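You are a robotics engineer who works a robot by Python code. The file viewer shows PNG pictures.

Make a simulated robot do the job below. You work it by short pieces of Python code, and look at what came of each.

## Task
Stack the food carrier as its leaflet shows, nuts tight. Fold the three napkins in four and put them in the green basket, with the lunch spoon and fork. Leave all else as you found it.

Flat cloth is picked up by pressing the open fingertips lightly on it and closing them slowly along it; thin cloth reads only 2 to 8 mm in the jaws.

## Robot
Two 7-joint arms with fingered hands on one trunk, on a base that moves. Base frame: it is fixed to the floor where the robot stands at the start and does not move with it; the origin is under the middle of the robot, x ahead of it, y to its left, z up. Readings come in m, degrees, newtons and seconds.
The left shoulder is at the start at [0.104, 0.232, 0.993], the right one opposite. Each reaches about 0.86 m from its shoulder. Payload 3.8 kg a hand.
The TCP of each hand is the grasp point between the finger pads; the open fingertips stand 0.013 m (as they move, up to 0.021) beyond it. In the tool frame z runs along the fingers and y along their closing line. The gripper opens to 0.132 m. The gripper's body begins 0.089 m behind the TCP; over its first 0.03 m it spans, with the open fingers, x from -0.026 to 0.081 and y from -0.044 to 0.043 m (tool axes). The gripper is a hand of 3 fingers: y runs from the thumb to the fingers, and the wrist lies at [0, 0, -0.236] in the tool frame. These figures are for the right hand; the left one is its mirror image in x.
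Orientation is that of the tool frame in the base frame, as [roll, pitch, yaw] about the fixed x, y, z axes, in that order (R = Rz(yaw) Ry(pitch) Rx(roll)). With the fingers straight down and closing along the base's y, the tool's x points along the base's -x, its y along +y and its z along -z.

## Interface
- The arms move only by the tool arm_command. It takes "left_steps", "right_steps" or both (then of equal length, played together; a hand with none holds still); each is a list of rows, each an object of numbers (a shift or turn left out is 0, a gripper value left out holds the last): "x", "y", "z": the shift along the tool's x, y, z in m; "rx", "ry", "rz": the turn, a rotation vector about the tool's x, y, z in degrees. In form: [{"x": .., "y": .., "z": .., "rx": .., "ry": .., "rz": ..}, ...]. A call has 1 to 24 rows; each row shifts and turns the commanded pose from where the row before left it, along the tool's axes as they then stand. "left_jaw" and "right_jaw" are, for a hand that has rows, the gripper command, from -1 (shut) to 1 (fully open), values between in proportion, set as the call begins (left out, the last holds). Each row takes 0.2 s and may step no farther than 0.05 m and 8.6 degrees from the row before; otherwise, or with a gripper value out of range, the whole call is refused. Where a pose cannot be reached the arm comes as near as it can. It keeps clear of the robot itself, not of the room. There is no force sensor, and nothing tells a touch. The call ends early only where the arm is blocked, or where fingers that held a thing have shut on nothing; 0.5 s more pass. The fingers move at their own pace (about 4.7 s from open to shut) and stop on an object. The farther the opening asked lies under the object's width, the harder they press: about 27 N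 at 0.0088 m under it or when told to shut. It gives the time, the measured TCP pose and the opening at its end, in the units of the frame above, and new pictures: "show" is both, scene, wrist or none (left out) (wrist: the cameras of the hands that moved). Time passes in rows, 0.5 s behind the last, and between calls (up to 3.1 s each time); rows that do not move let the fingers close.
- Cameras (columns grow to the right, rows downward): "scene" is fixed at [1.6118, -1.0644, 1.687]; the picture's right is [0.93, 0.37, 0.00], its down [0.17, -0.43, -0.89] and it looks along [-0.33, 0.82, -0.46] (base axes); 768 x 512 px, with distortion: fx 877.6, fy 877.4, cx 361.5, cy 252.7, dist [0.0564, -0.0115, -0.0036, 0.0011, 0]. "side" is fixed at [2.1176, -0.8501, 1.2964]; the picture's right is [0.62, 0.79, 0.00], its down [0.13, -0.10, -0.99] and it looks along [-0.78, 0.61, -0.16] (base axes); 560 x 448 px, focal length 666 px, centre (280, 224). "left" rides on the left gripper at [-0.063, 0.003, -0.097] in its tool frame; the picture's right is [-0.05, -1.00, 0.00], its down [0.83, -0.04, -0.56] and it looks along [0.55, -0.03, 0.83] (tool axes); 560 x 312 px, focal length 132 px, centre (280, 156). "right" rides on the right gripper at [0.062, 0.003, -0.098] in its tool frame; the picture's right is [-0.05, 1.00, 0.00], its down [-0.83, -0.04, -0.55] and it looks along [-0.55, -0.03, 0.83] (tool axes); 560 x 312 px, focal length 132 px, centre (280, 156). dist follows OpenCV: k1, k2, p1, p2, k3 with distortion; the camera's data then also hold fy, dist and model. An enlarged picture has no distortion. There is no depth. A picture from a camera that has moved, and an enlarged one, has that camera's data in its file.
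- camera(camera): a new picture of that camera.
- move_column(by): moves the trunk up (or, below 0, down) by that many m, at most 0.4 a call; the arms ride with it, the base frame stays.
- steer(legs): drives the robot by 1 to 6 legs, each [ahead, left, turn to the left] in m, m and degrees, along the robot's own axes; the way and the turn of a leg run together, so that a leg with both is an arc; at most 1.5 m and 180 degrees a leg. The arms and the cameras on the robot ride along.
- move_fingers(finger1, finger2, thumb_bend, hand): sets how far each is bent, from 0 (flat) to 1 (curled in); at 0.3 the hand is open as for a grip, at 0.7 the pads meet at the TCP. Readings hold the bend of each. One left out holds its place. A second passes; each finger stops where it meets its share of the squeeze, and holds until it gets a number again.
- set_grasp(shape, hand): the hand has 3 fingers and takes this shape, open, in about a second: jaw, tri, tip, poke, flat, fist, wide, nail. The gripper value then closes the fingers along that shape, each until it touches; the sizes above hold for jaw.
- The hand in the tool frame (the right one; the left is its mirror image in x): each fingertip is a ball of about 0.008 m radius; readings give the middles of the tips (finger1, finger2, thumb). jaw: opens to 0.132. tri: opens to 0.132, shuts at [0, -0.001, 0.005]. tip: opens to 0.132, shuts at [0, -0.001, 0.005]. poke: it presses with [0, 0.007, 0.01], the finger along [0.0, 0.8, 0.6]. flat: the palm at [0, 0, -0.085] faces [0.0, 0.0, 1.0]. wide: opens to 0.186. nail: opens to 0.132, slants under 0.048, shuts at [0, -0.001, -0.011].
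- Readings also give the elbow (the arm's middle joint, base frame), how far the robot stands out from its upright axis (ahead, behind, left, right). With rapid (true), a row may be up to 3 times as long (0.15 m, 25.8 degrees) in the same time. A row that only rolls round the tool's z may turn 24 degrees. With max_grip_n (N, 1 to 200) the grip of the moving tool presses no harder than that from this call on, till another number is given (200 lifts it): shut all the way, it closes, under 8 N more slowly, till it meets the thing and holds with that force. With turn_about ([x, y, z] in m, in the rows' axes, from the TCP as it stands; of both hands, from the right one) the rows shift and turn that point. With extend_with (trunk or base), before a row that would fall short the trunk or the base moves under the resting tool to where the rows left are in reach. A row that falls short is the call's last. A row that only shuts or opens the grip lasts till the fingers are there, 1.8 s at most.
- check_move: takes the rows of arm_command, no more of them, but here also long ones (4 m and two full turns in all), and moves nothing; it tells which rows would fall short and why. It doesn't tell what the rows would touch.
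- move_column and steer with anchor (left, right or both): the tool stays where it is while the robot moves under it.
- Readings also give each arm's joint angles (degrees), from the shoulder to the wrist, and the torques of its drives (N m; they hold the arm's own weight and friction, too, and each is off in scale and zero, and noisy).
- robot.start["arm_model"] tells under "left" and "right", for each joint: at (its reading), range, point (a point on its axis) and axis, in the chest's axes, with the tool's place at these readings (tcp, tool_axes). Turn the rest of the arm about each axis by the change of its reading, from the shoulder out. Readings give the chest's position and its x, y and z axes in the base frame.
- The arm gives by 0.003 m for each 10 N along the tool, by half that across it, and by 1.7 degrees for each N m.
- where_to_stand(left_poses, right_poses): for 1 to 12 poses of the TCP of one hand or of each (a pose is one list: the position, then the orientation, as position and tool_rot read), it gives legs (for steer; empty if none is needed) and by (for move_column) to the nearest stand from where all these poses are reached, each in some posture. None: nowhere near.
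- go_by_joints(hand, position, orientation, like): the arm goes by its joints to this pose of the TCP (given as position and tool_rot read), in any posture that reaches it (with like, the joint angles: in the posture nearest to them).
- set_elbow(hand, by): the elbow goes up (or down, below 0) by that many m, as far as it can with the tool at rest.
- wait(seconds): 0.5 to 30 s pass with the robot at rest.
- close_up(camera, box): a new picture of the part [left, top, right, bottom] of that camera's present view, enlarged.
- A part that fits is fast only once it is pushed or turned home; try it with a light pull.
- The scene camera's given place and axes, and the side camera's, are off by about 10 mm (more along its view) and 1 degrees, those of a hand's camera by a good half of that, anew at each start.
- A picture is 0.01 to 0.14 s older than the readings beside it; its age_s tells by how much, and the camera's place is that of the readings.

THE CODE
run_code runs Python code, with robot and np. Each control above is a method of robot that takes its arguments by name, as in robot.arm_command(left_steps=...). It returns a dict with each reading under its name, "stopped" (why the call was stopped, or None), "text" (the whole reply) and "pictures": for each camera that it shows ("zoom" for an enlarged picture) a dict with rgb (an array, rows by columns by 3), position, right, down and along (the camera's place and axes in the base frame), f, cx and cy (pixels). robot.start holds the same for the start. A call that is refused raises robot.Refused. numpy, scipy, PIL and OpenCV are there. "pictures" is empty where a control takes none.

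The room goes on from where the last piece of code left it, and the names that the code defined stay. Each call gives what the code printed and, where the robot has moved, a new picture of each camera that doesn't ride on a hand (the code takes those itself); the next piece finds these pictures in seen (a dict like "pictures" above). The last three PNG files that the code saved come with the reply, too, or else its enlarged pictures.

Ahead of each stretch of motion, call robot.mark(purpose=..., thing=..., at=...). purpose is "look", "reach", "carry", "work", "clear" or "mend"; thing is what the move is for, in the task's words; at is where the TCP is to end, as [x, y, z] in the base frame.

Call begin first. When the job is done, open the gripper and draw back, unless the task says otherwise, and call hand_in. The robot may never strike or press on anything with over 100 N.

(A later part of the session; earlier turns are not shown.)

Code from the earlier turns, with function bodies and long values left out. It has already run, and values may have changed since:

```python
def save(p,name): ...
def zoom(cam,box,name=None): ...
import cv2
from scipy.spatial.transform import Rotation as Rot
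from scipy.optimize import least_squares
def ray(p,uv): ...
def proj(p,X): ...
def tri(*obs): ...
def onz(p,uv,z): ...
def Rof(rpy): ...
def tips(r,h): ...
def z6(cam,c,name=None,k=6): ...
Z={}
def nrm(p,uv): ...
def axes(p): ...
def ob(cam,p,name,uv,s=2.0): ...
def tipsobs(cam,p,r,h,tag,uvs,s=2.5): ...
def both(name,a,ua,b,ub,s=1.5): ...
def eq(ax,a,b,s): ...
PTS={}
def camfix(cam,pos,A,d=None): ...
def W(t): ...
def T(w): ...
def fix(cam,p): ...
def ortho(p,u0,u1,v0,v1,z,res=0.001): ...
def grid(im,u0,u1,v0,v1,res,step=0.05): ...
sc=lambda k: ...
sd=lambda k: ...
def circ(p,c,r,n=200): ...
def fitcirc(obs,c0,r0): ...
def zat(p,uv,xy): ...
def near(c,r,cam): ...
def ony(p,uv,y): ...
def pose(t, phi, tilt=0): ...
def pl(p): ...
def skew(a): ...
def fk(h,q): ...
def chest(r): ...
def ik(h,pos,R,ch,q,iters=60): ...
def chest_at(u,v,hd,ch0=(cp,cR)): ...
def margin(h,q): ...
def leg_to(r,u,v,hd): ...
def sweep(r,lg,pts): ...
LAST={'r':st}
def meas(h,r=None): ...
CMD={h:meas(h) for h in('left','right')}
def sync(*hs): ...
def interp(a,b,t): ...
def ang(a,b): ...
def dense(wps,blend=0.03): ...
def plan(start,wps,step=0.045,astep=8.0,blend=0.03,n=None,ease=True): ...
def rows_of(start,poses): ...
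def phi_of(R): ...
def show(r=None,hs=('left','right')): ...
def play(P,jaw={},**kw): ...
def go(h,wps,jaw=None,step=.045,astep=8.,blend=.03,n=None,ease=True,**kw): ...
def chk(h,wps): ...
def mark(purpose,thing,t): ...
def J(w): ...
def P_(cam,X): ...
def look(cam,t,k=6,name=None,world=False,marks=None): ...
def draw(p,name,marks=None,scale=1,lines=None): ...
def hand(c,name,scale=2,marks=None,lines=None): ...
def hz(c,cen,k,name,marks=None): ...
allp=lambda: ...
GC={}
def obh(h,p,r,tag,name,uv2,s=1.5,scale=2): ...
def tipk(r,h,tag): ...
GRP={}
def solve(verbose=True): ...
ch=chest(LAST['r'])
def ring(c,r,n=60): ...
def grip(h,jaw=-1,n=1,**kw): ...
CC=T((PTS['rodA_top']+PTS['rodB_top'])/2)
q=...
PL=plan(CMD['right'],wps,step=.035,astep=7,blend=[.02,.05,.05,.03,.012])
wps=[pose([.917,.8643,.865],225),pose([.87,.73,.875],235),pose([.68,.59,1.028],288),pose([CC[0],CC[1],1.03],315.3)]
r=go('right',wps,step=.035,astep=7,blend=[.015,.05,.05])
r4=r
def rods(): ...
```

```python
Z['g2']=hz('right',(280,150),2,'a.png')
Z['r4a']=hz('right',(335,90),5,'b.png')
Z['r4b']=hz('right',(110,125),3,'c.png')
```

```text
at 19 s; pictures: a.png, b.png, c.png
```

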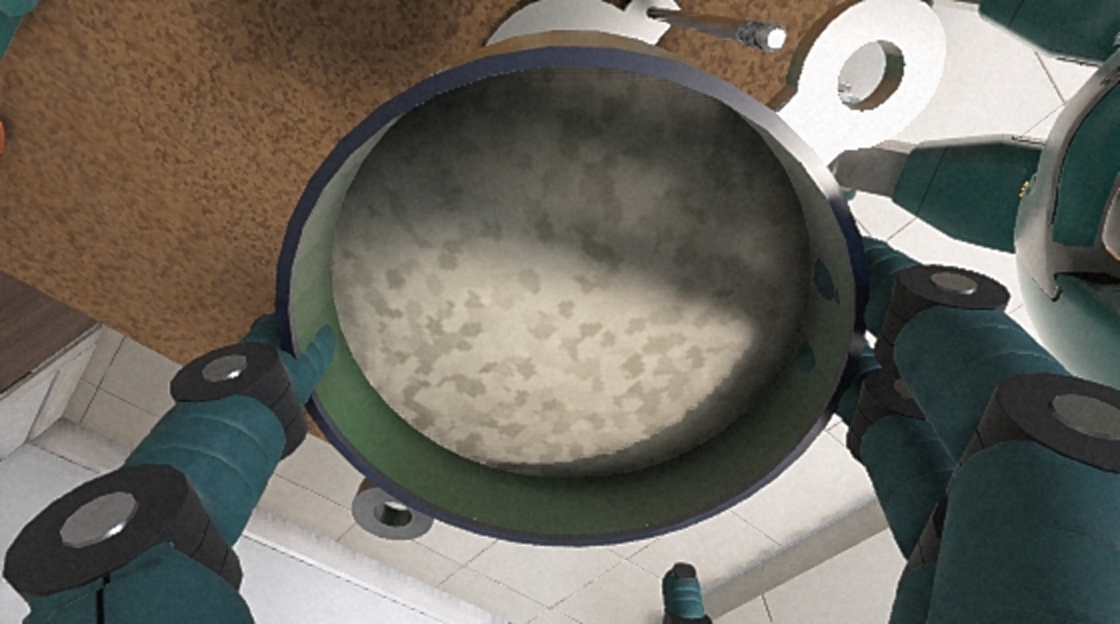

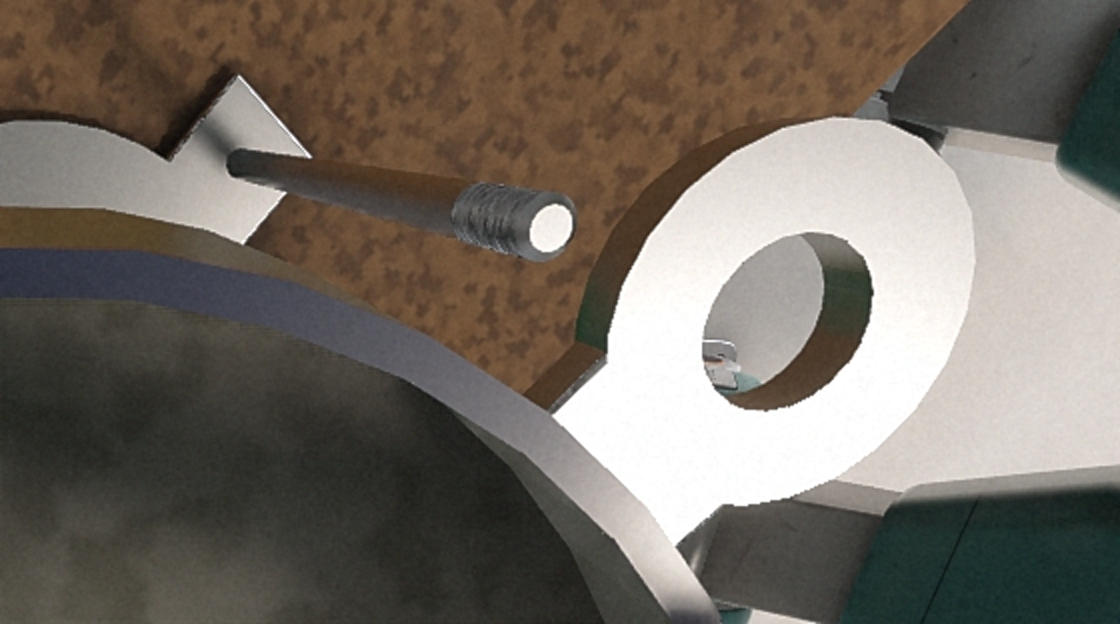

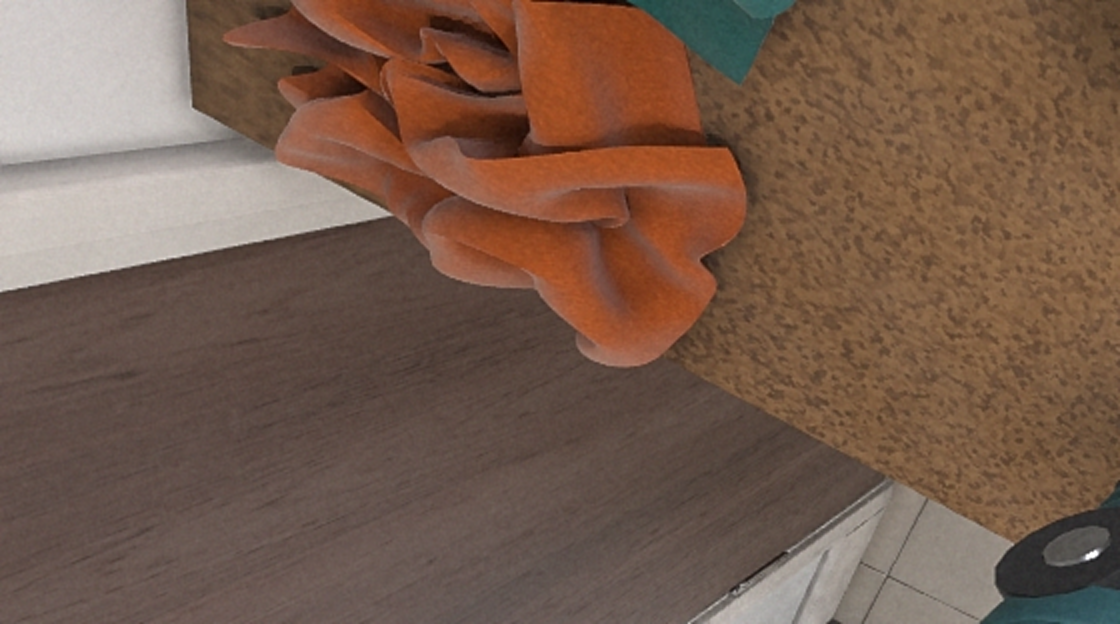

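```python
tipk(r4,'right','t4')
for k,n,uv in [('r4a','rodB_top',(551,228)),('r4a','rodB_bot',(243,163)),('r4a','tabB2',(238,75)),('r4a','tabB1',(311,155)),('r4b','cornerBL',(193,107))]:
    obh('right',Z[k],r4,'t4',n,uv,1.2)
ob('scene',Z['sc_4'],'t4_lugB',(436,266),1.5);obh('right',Z['r4a'],r4,'t4','t4_lugB',(787,321),1.5)
for i,uv in enumerate([(319,286),(258,279)]): ob('scene',Z['sc_4'],f't4_right{i}',uv,4)
solve()
def truefix(h,p,g):
    q=fix(h,p);G=GRP[g] if isinstance(g,str) else g[0];c=GC[g] if isinstance(g,str) else g[1];R=cv2.Rodrigues(G[3:])[0]
    q=dict(q);q['position']=c+R@(q['position']-c)+G[:3]
    for k in('right','down','along'):q[k]=R@q[k]
    return q
def truepose(r,h,g):
    p,R=meas(h,r);G=GRP[g];return p+G[:3],cv2.Rodrigues(G[3:])[0]@R
p3=truefix('right',Z['g1'],'t2')
lB=onz(p3,(871/2,75/2),.8096);lA=onz(p3,(393/2,514/2),.8096);print(T(lB),T(lA),np.linalg.norm(lA-lB))
def incam(p,X): return axes(p).T@(X-p['position'])
def fromcam(p,x): return p['position']+axes(p)@x
cB,cA=incam(p3,lB),incam(p3,lA)
p4=truefix('right',Z['g2'],'t4')
print('lugB',T(fromcam(p4,cB)),T(PTS['t4_lugB']),'rodB',T(PTS['rodB_top']))
print('lugA',T(fromcam(p4,cA)),'rodA',T(PTS['rodA_top']))
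print('tin up',T(axes(p4)@axes(p3).T@[0,0,1]))
print(proj(sc('sc_4'),[fromcam(p4,cA),fromcam(p4,cB)]))
```

```text
cost 32.13893983581769 287 141
scene [-0.002   0.0016 -0.0062] [-0.0279  0.1959 -0.4973]
side [-0.0014 -0.0074  0.0009] [0.5813 0.1567 0.0465]
left [0.0004 0.0027 0.0008] [-0.2487  0.0481  0.0202]
right [-0.0009 -0.0028 -0.0011] [0.4252 0.0363 0.0611]
t0_left [ 0.0003 -0.0044 -0.0001] [0.41 0.3  0.15]
t0_right [ 0.0004 -0.0015 -0.0004] [0.11 0.08 0.11]
t1_left [ 0.0001 -0.0024  0.0001] [-0.2   0.08  0.04]
t1_right [-0.0021  0.0027  0.0003] [-0.11  0.32 -0.3 ]
t2_right [ 0.0046  0.0033 -0.0006] [-0.13 -0.47 -0.16]
t4_right [-0.0032  0.0026  0.0001] [ 0.    0.11 -0.33]
Traceback (most recent call last):
  File "code32", line 15, in <module>
    p3=truefix('right',Z['g1'],'t2')
  File "code32", line 9, in truefix
    q=fix(h,p);G=GRP[g] if isinstance(g,str) else g[0];c=GC[g] if isinstance(g,str) else g[1];R=cv2.Rodrigues(G[3:])[0]
                 ~~~^^^
KeyError: 't2'
at 19 s; pictures: none, as the robot has not moved
```

```python
p3=truefix('right',Z['g1'],'t2_right')
lB=onz(p3,(871/2,75/2),PTS['greenF'][2]);lA=onz(p3,(393/2,514/2),PTS['greenF'][2]);print(T(lB),T(lA),np.linalg.norm(lA-lB),T(PTS['greenF']),T(PTS['greenB']))
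def incam(p,X): return axes(p).T@(X-p['position'])
def fromcam(p,x): return p['position']+axes(p)@x
cB,cA=incam(p3,lB),incam(p3,lA)
p4=truefix('right',Z['g2'],'t4_right')
print('lugB',T(fromcam(p4,cB)),T(PTS['t4_lugB']),'rodB',T(PTS['rodB_top']))
print('lugA',T(fromcam(p4,cA)),'rodA',T(PTS['rodA_top']))
print('tin up',T(axes(p4)@axes(p3).T@[0,0,1]))
print(proj(sc('sc_4'),[fromcam(p4,cA),fromcam(p4,cB)]))
up=axes(p4)@axes(p3).T@[0,0,1];c=(fromcam(p4,cA)+fromcam(p4,cB))/2
def ring3(c,r,up,n=60):
    a=np.cross(up,[1,0,0]);a/=np.linalg.norm(a);b=np.cross(up,a);t=np.linspace(0,2*np.pi,n)[:,None];return c+r*(a*np.cos(t)+b*np.sin(t))
draw(sc('sc_4'),'a.png',lines=[ring3(c+up*.005,.058,up),ring3(c-up*.04,.058,up)],marks=rods())
draw(sd('sd_4'),'b.png',lines=[ring3(c+up*.005,.058,up),ring3(c-up*.04,.058,up)],marks=rods(),scale=2)
```

```text
[0.9217 0.7961 0.81  ] [0.9214 0.9377 0.81  ] 0.14161138892420283 [0.922  0.7967 0.81  ] [0.9214 0.9386 0.8101]
lugB [0.557  0.5221 1.0343] [0.5572 0.5217 1.0335] rodB [0.5611 0.5198 0.9772]
lugA [0.4154 0.5213 1.034 ] rodA [0.4189 0.5181 0.9773]
tin up [-0.0024  0.0107  0.9999]
[[322.4323 118.0357]
 [436.9532 263.509 ]]
at 19 s; pictures: a.png, b.png
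```

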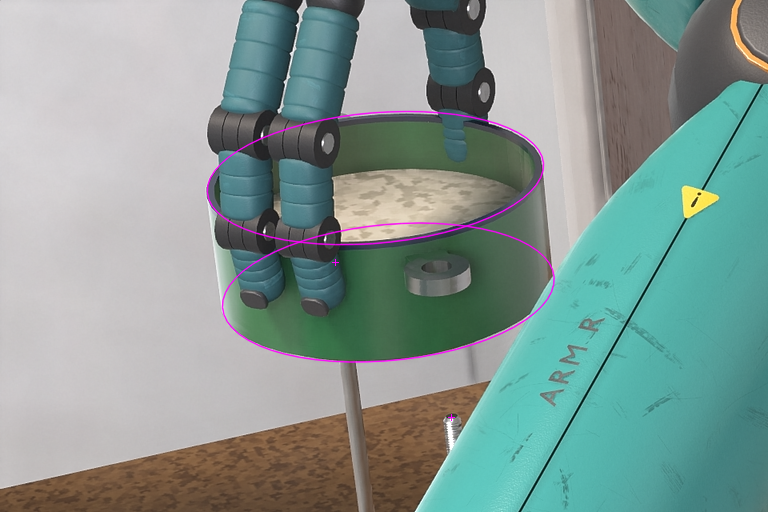

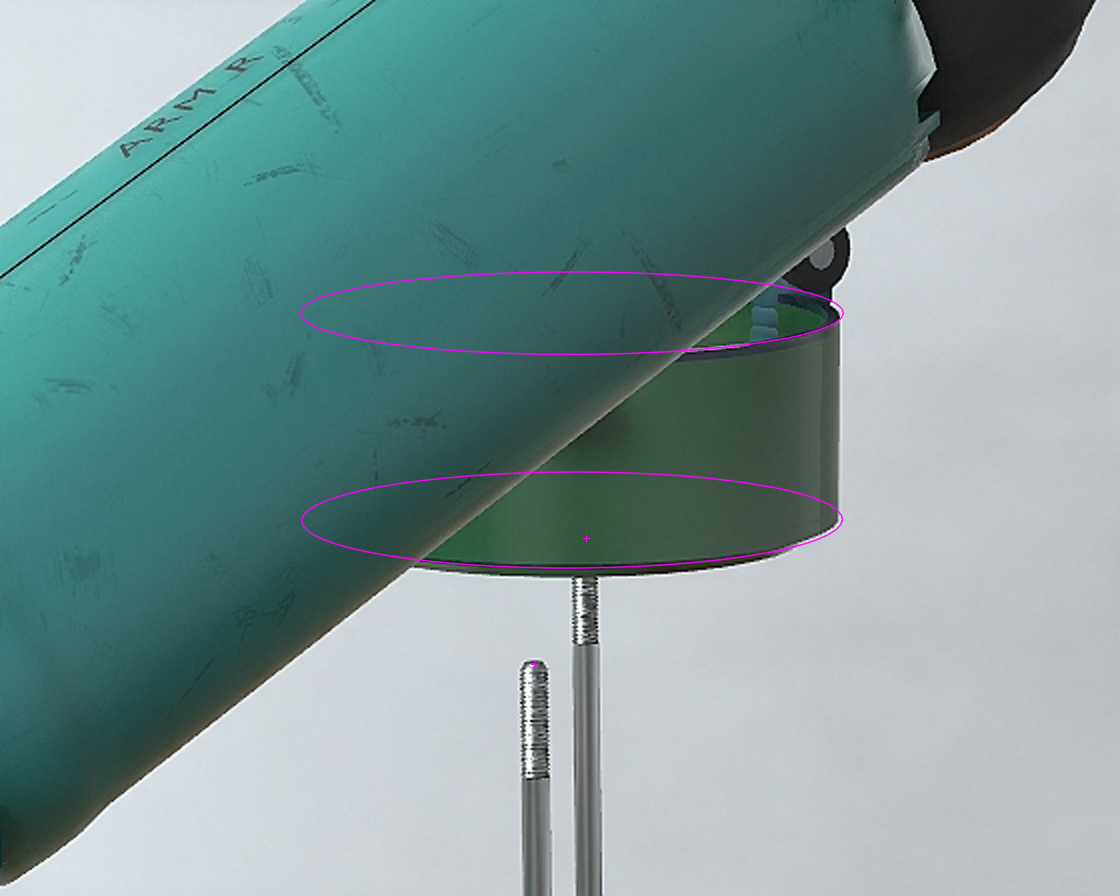

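```python
def nudge(h,d=(0,0,0),rv=(0,0,0),base=None):
    p,R=base or CMD[h];return p+W(d),Rot.from_rotvec(W(rv),degrees=True).as_matrix()@R
a=nudge('right',(.0038,-.0027,-.012),(.6,.1,.36));b=nudge('right',(0,0,-.035),base=a)
r=go('right',[a,b],step=.018,blend=.008);r5=r
Z['r5a']=hz('right',(335,90),5,'a.png')
Z['sc_5']=look('scene',[.49,.52,.985],6,'b.png',marks=rods())
Z['sd_5']=look('side',[.49,.52,.985],6,None);draw(sd('sd_5'),'c.png',rods(),2)
```

```text
t 20.1 stopped None
  right T [0.4925 0.5165 0.9833] phi 315.7 z [-0.     0.007 -1.   ] w 0.1083 err [ 0.0003 -0.0004  0.0003] 0.2 q [ 146.   39.  -70.   84.  114. -105. -110.] elb [0.76  0.615 1.132]
at 20 s; pictures: scene, side, a.png, b.png, c.png
```

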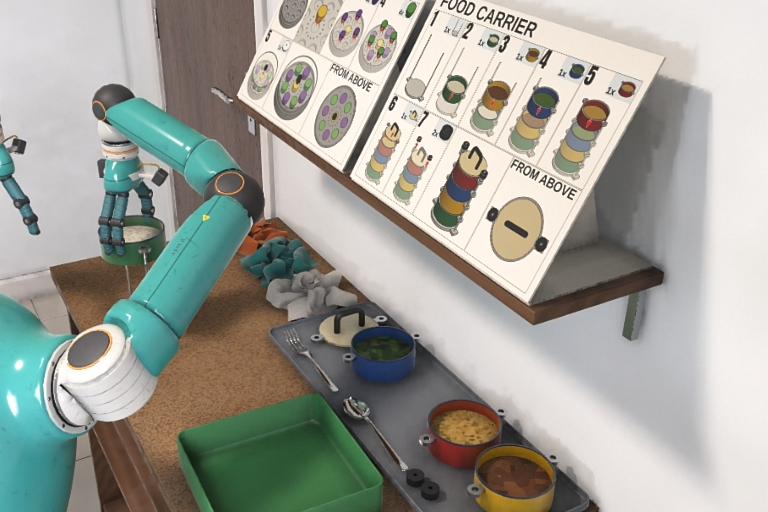

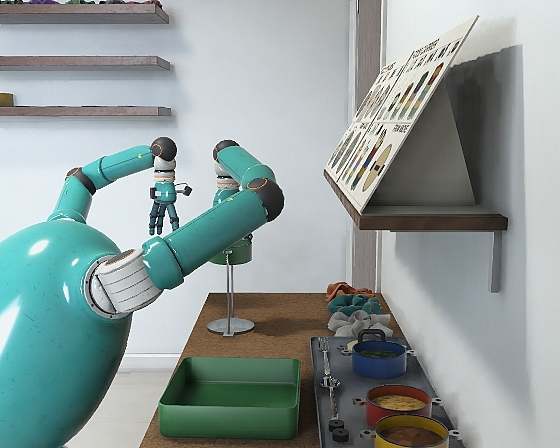

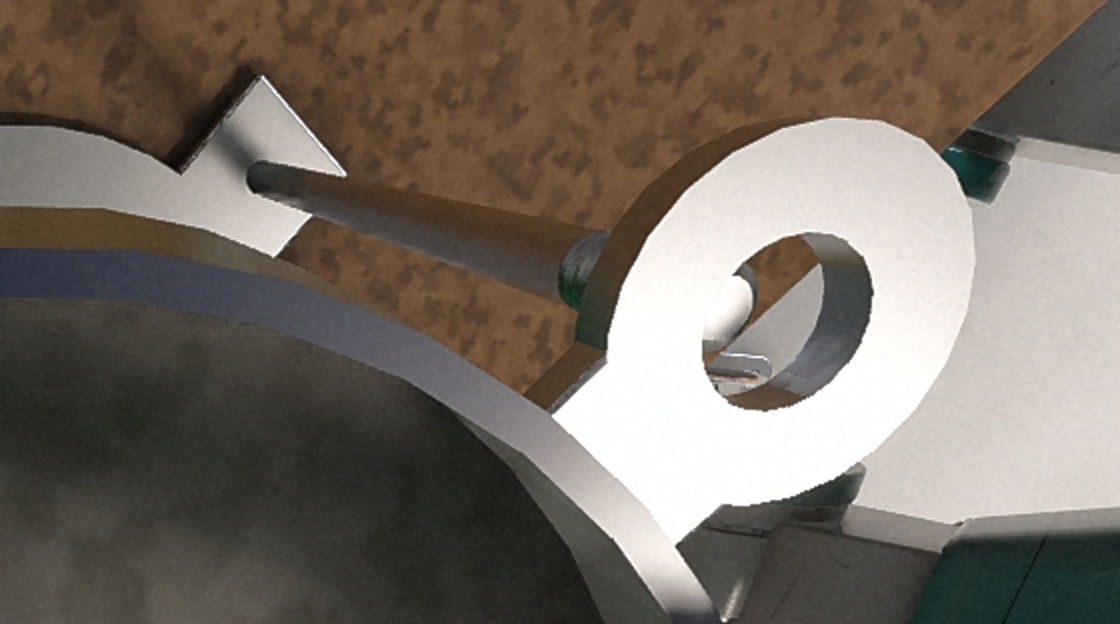

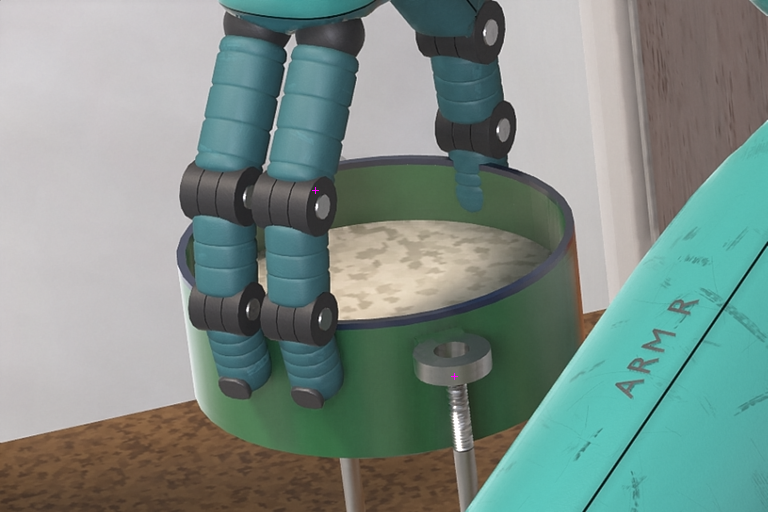

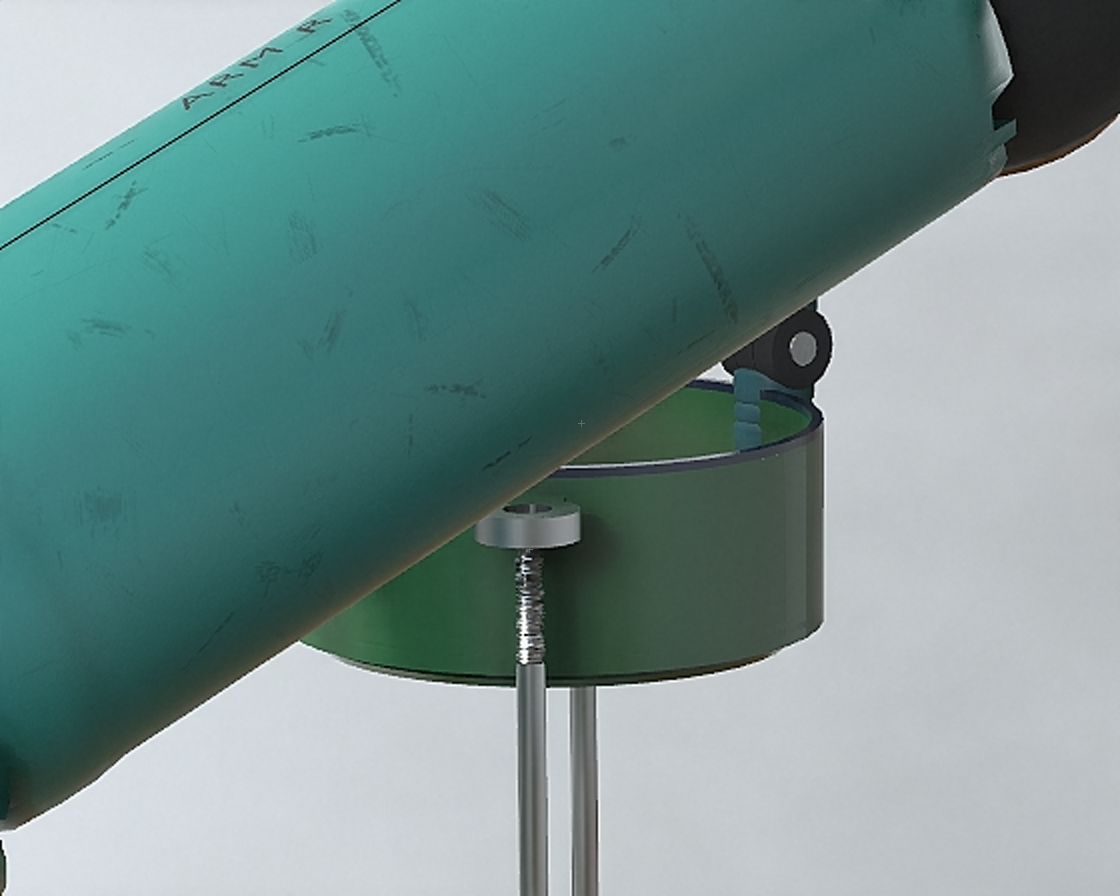

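```python
INS=CMD['right']
r=go('right',[nudge('right',(0,0.0002,-.022))],step=.007)
Z['g3']=hz('right',(280,150),2,'a.png')
```

```text
t 21.4 stopped None
  right T [0.4919 0.5174 0.961 ] phi 315.7 z [ 0.001  0.006 -1.   ] w 0.1083 err [-0.0003  0.0003  0.    ] 0.3 q [ 144.   40.  -71.   86.  112. -103. -109.] elb [0.761 0.622 1.12 ]
at 21 s; pictures: scene, side, a.png
```

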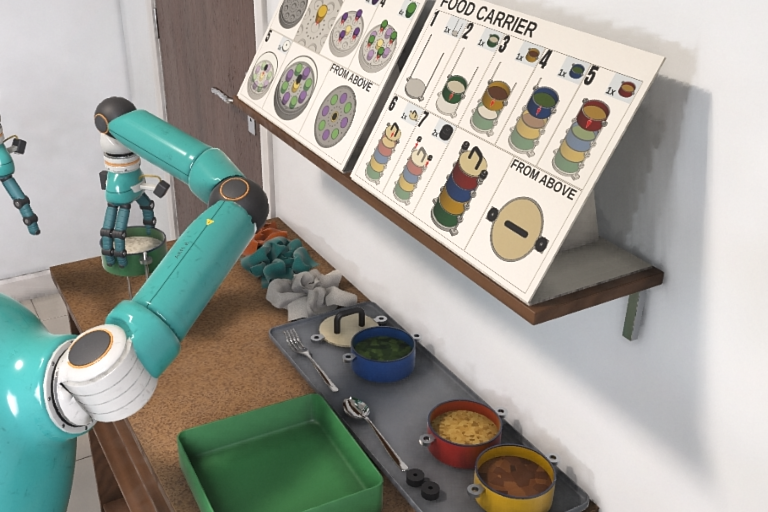

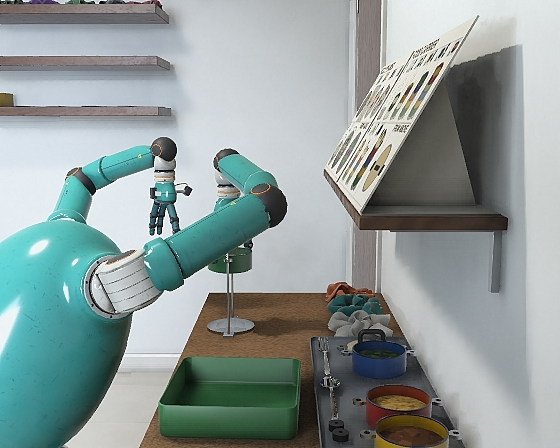

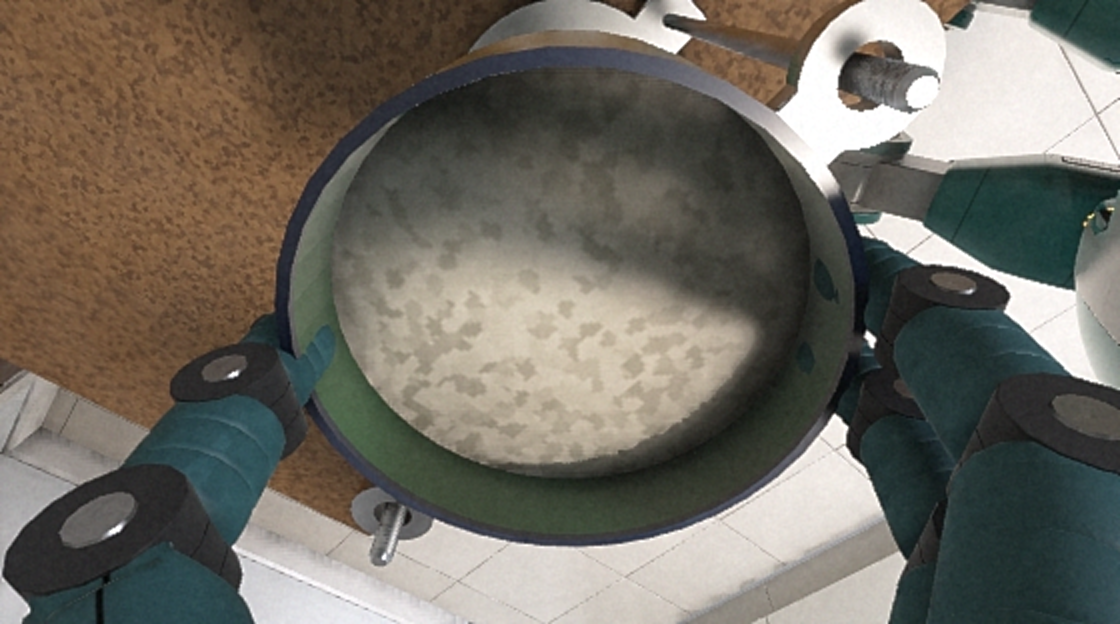

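```python
def toz(h,z,d=(0,0)): return nudge(h,(d[0],d[1],z-CMD[h][0][2]))
r=play({'right':plan(CMD['right'],[toz('right',.817)],step=.024)+plan(toz('right',.817),[toz('right',.8092)],step=.004)})
print(r['right_joint torques'])
Z['g4']=hz('right',(280,150),2,'a.png')
p=look('side',[.49,.52,.80],6,None);draw(fix('side',p),'c.png',[PTS['tabB1'],PTS['tabB2']],2)
```

```text
t 23.7 stopped None
  right T [0.4927 0.5169 0.8109] phi 315.5 z [-0.003  0.007 -1.   ] w 0.1077 err [ 0.0006 -0.0001  0.0017] 0.2 q [ 131.   40.  -78.   99.  100.  -89. -104.] elb [0.762 0.649 1.048]
[19.19, 3.12, 5.84, -2.07, -0.22, 0.12, -0.06]
at 24 s; pictures: scene, side, a.png, c.png
```

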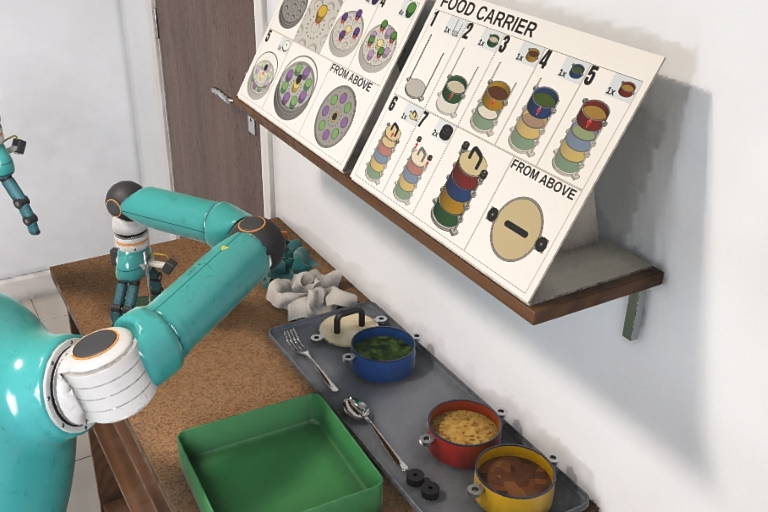

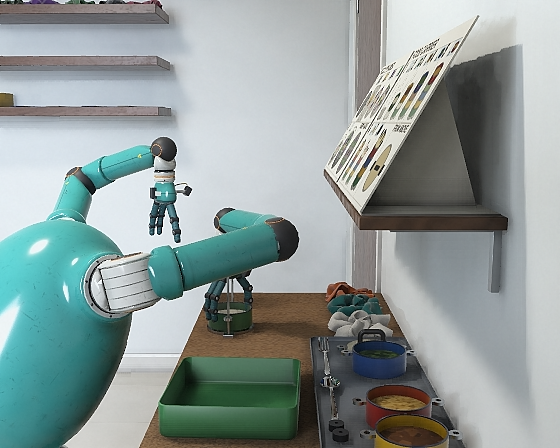

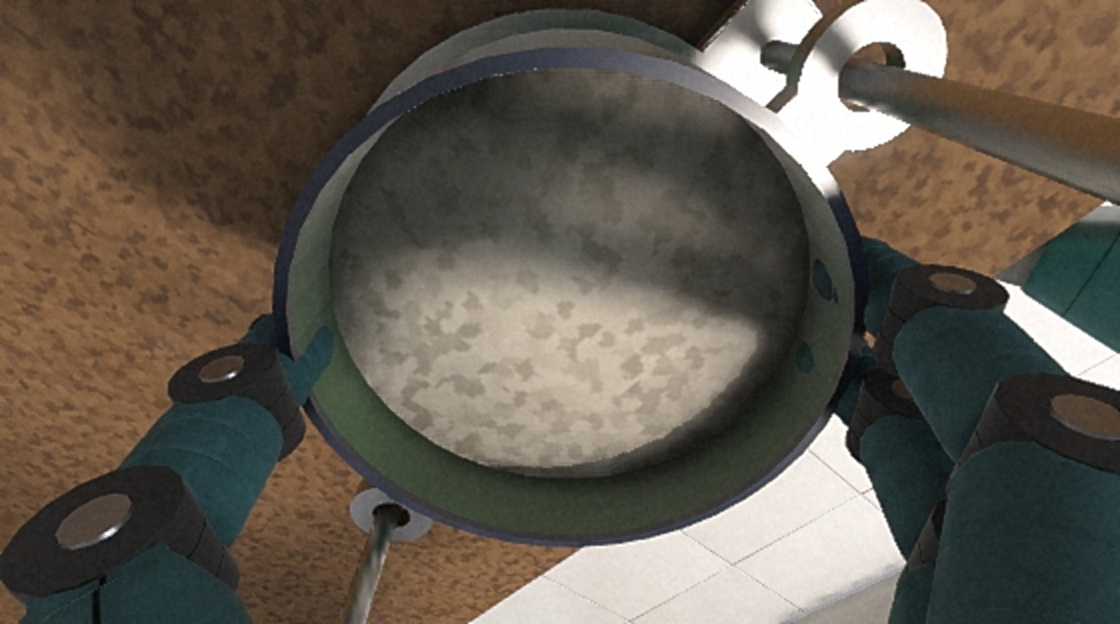

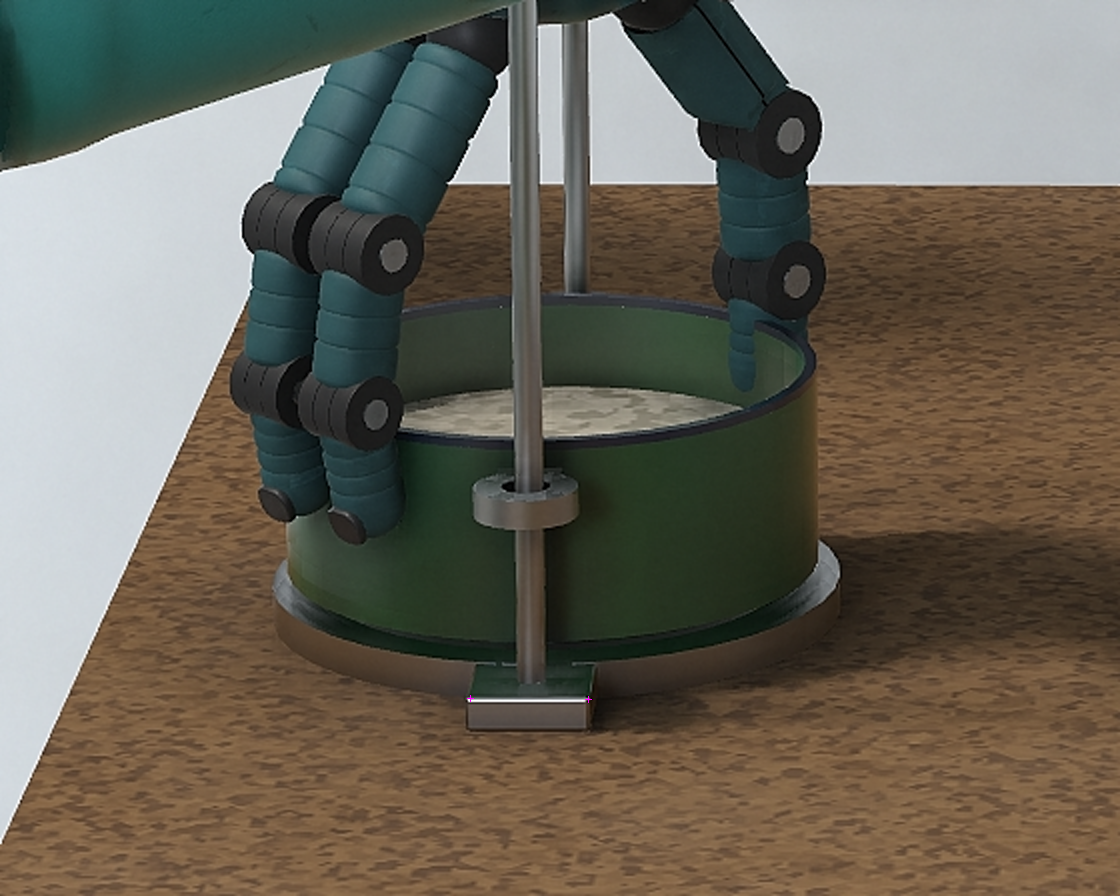

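```python
mark('clear','green tin',[.492,.517,1.0])
r=grip('right',1)
def ctr(n): return T((PTS[n+'F']+PTS[n+'B'])/2)
c=ctr('yellow');print(c)
mark('reach','yellow tin',[c[0],c[1],.806])
wps=[toz('right',1.012),pose([.66,.58,1.005],292),pose([1.0,.69,.885],238),pose([1.13,.75,.858],227),pose([c[0]-.005,c[1]-.002,.838],225)]
r=go('right',wps,step=.048,astep=8.4,blend=[.018,.06,.06,.05]);r6=r
Z['r6a']=hz('right',(295,135),2.3,'a.png',allp())
```

```text
t 24.8 stopped None
  right T [0.4925 0.517  0.8086] phi 315.5 z [-0.003  0.007 -1.   ] w 0.1312 err [ 0.0004 -0.0001 -0.0006] 0.2 q [ 131.   40.  -79.   99.  100.  -89. -104.] elb [0.761 0.649 1.047]
[1.1735 0.8689 0.81  ]
t 30.0 stopped None
  right T [1.1691 0.8675 0.8385] phi 224.8 z [-0.001  0.001 -1.   ] w 0.1315 err [0.0006 0.0006 0.0005] 0.2 q [ 124.  117.  -98.   60.  106.  -91. -132.] elb [1.158 0.569 1.06 ]
at 30 s; pictures: scene, side, a.png
```

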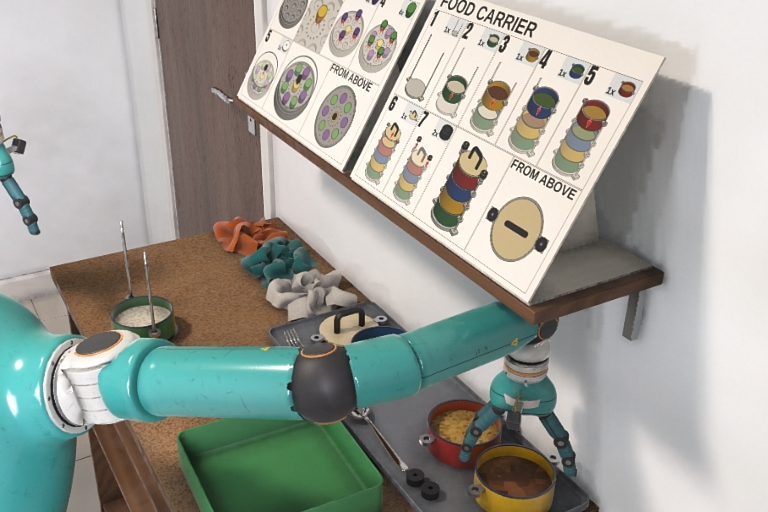

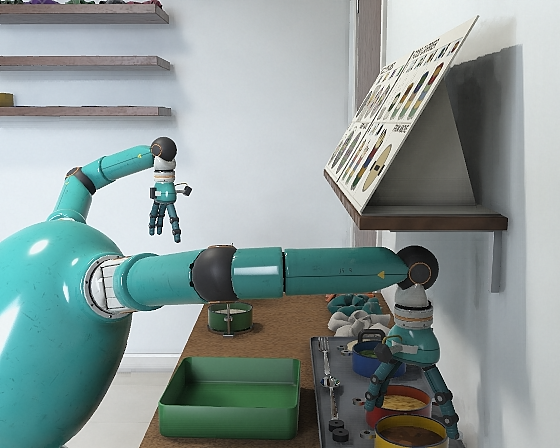

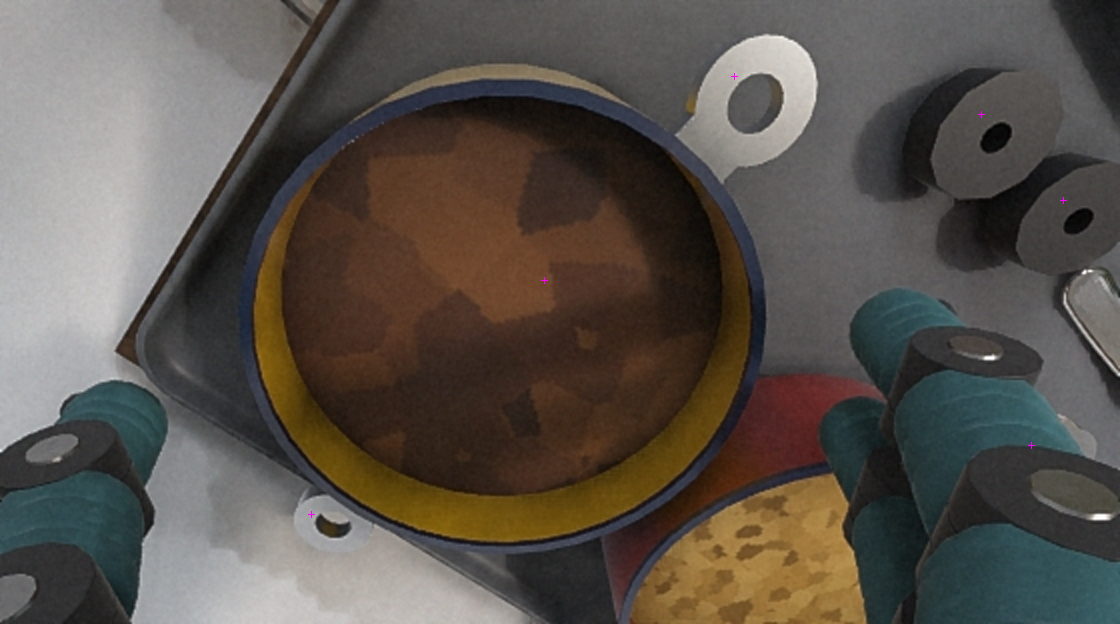

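```python
def locate(h,r,obs,prior=np.zeros(6),sp=.003,sr=.35):
    c=np.array(r[h+'_position'])
    def res(G):
        out=[]
        for p,X,uv in obs:
            X=PTS[X] if isinstance(X,str) else X
            out+=list((proj(truefix(h,p,(G,c)),X)[0]-np.array(uv)/2)/1.0)
        return np.r_[out,(G-prior)[:3]/sp,(G-prior)[3:]/np.radians(sr)]
    s=least_squares(res,prior.copy(),x_scale=.001);print('offset',T(s.x[:3]),np.degrees(T(s.x[3:])).round(2),'res',s.fun[:-6].round(1));return s.x,c
G6=locate('right',r6,[(Z['r6a'],'yellowF',(755,103)),(Z['r6a'],'yellowB',(333,523)),(Z['r6a'],'nut2',(996,137)),(Z['r6a'],'nut1',(1078,221))])
off=T(G6[0][:3]);c=ctr('yellow');t=c-off
assert np.abs(off).max()<.009
r=go('right',[pose([t[0],t[1],.826],225),pose([t[0],t[1],.806],225)],step=.015,blend=.008)
r=grip('right');r7=r
Z['y1']=hz('right',(280,150),2,'a.png')
```

```text
offset [ 0.0067 -0.0001  0.0004] [ 0.25 -0.39  0.04] res [ 0.6  0.5 -0.7  0.2  0.  -0.4 -0.5 -0.5]
t 31.1 stopped None
  right T [1.1668 0.8694 0.8065] phi 224.8 z [-0.001  0.001 -1.   ] w 0.1315 err [0.     0.0003 0.0005] 0.2 q [ 121.  117. -103.   62.  110.  -85. -131.] elb [1.157 0.571 1.059]
t 33.0 stopped None
  right T [1.1669 0.8692 0.8069] phi 224.8 z [ 0.     0.002 -1.   ] w 0.108 err [0.0001 0.0002 0.0009] 0.2 q [ 121.  117. -102.   62.  110.  -85. -131.] elb [1.158 0.57  1.059]
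at 33 s; pictures: scene, side, a.png
```

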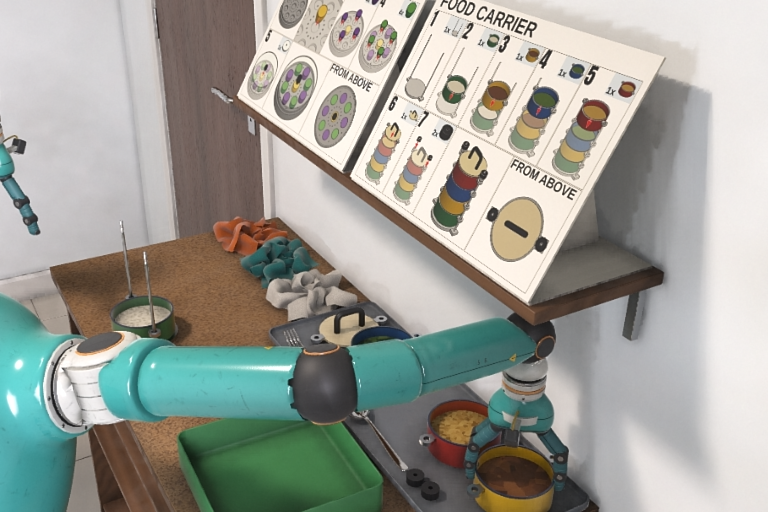

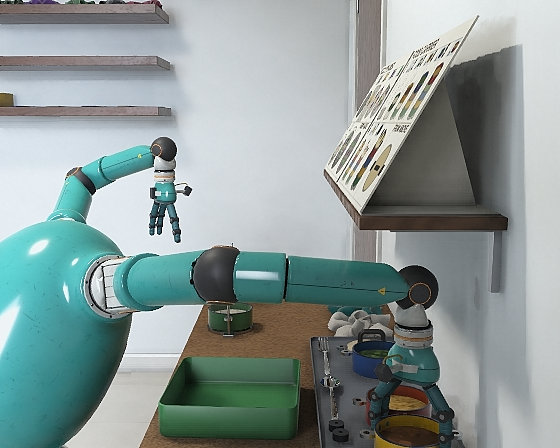

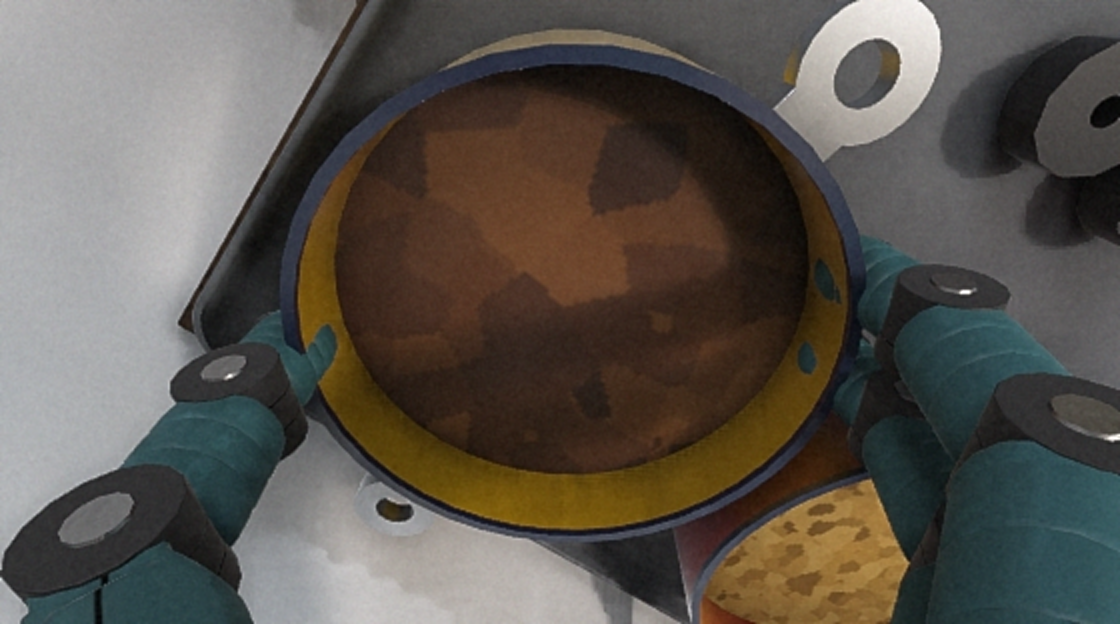

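```python
mark('carry','yellow tin',[.492,.517,.856])
top=(INS[0]+[0,0,.048],INS[1])
wps=[toz('right',.865),pose([1.11,.735,.876],230),pose([.68,.59,1.028],290),top,(INS[0]+[0,0,.003],INS[1])]
PL=plan(CMD['right'],wps[:-1],step=.038,astep=7,blend=[.015,.05,.05])+plan(top,wps[-1:],step=.02)
r=play({'right':PL});r8=r
Z['y2']=hz('right',(280,150),2,'a.png')
Z['y2a']=hz('right',(335,90),5,'b.png')
Z['sd_8']=look('side',[.49,.52,.985],6,None);draw(sd('sd_8'),'c.png',rods(),2)
```

```text
t 39.4 stopped None
  right T [0.4921 0.5173 0.9862] phi 315.6 z [-0.004  0.011 -1.   ] w 0.1072 err [-0.      0.0005  0.0002] 0.1 q [ 147.   39.  -71.   84.  114. -105. -110.] elb [0.762 0.614 1.136]
at 39 s; pictures: scene, side, a.png, b.png, c.png
```

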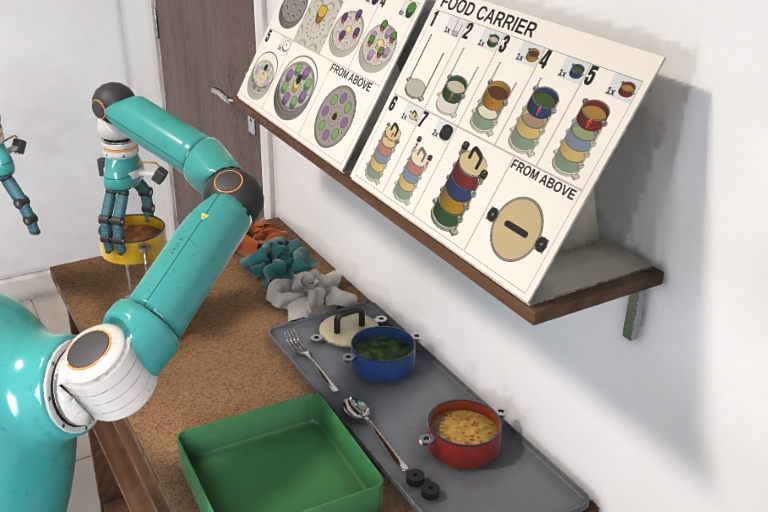

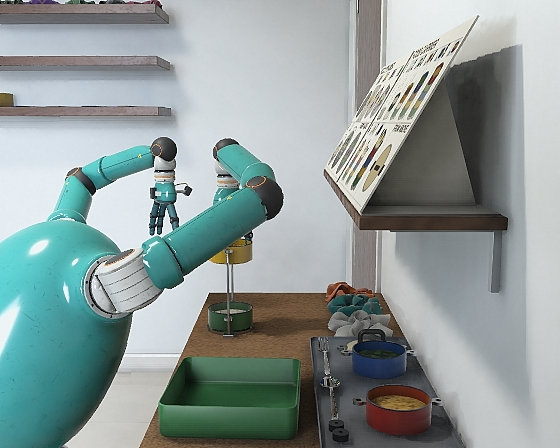

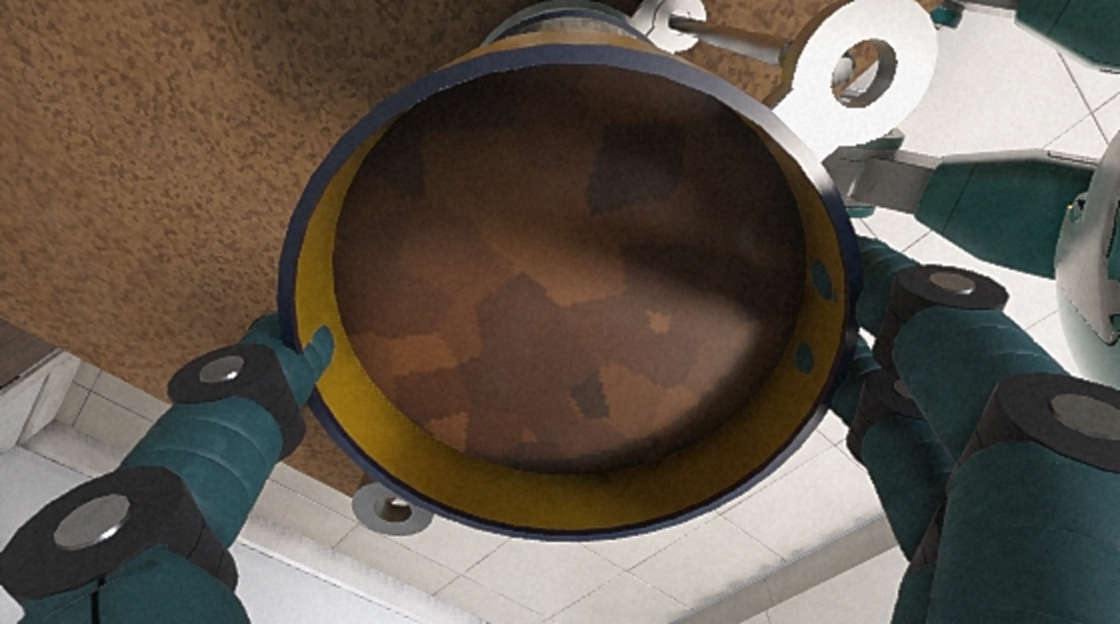

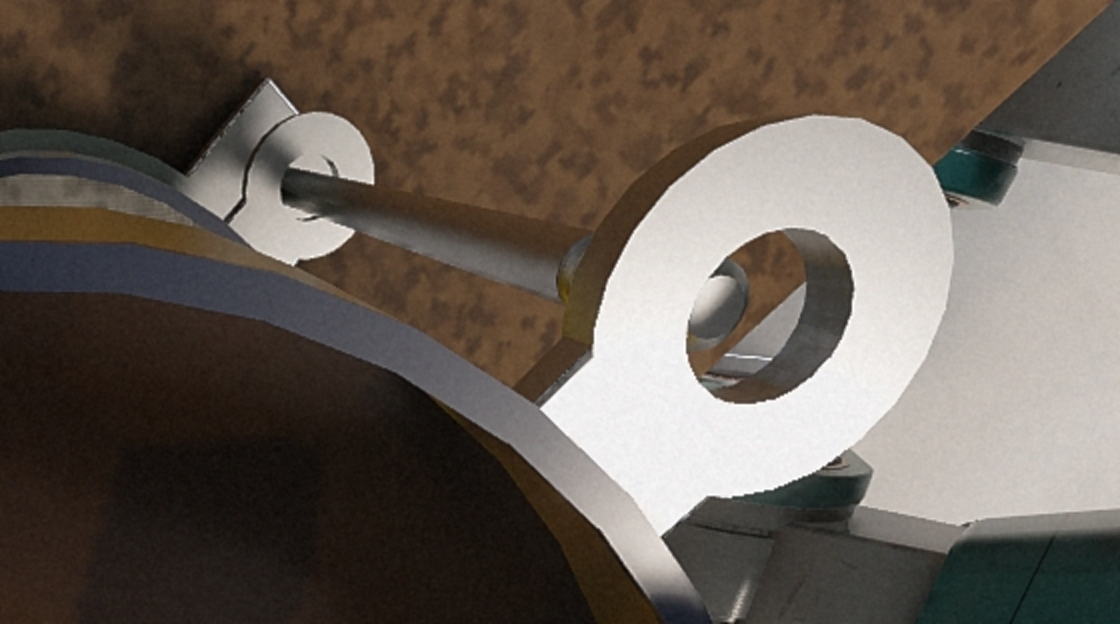

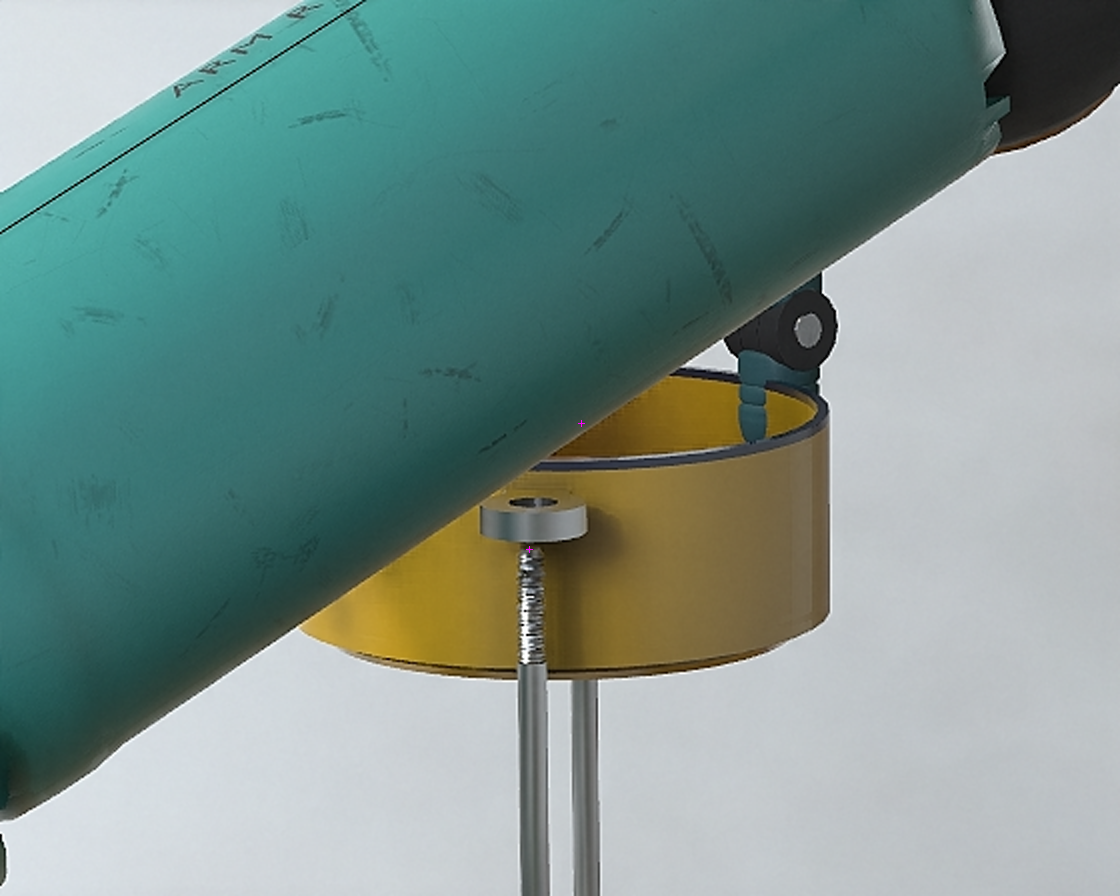

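```python
r=go('right',[nudge('right',(0,-0.0007,-.003)),nudge('right',(0,-0.0007,-.022))],step=.007,blend=0)
Z['y3']=hz('right',(280,150),2,'a.png')
```

```text
t 40.6 stopped None
  right T [0.4919 0.5167 0.9649] phi 315.6 z [-0.004  0.011 -1.   ] w 0.1072 err [-0.0002  0.0005  0.0009] 0.1 q [ 145.   40.  -71.   86.  112. -103. -109.] elb [0.762 0.62  1.125]
at 41 s; pictures: scene, side, a.png
```

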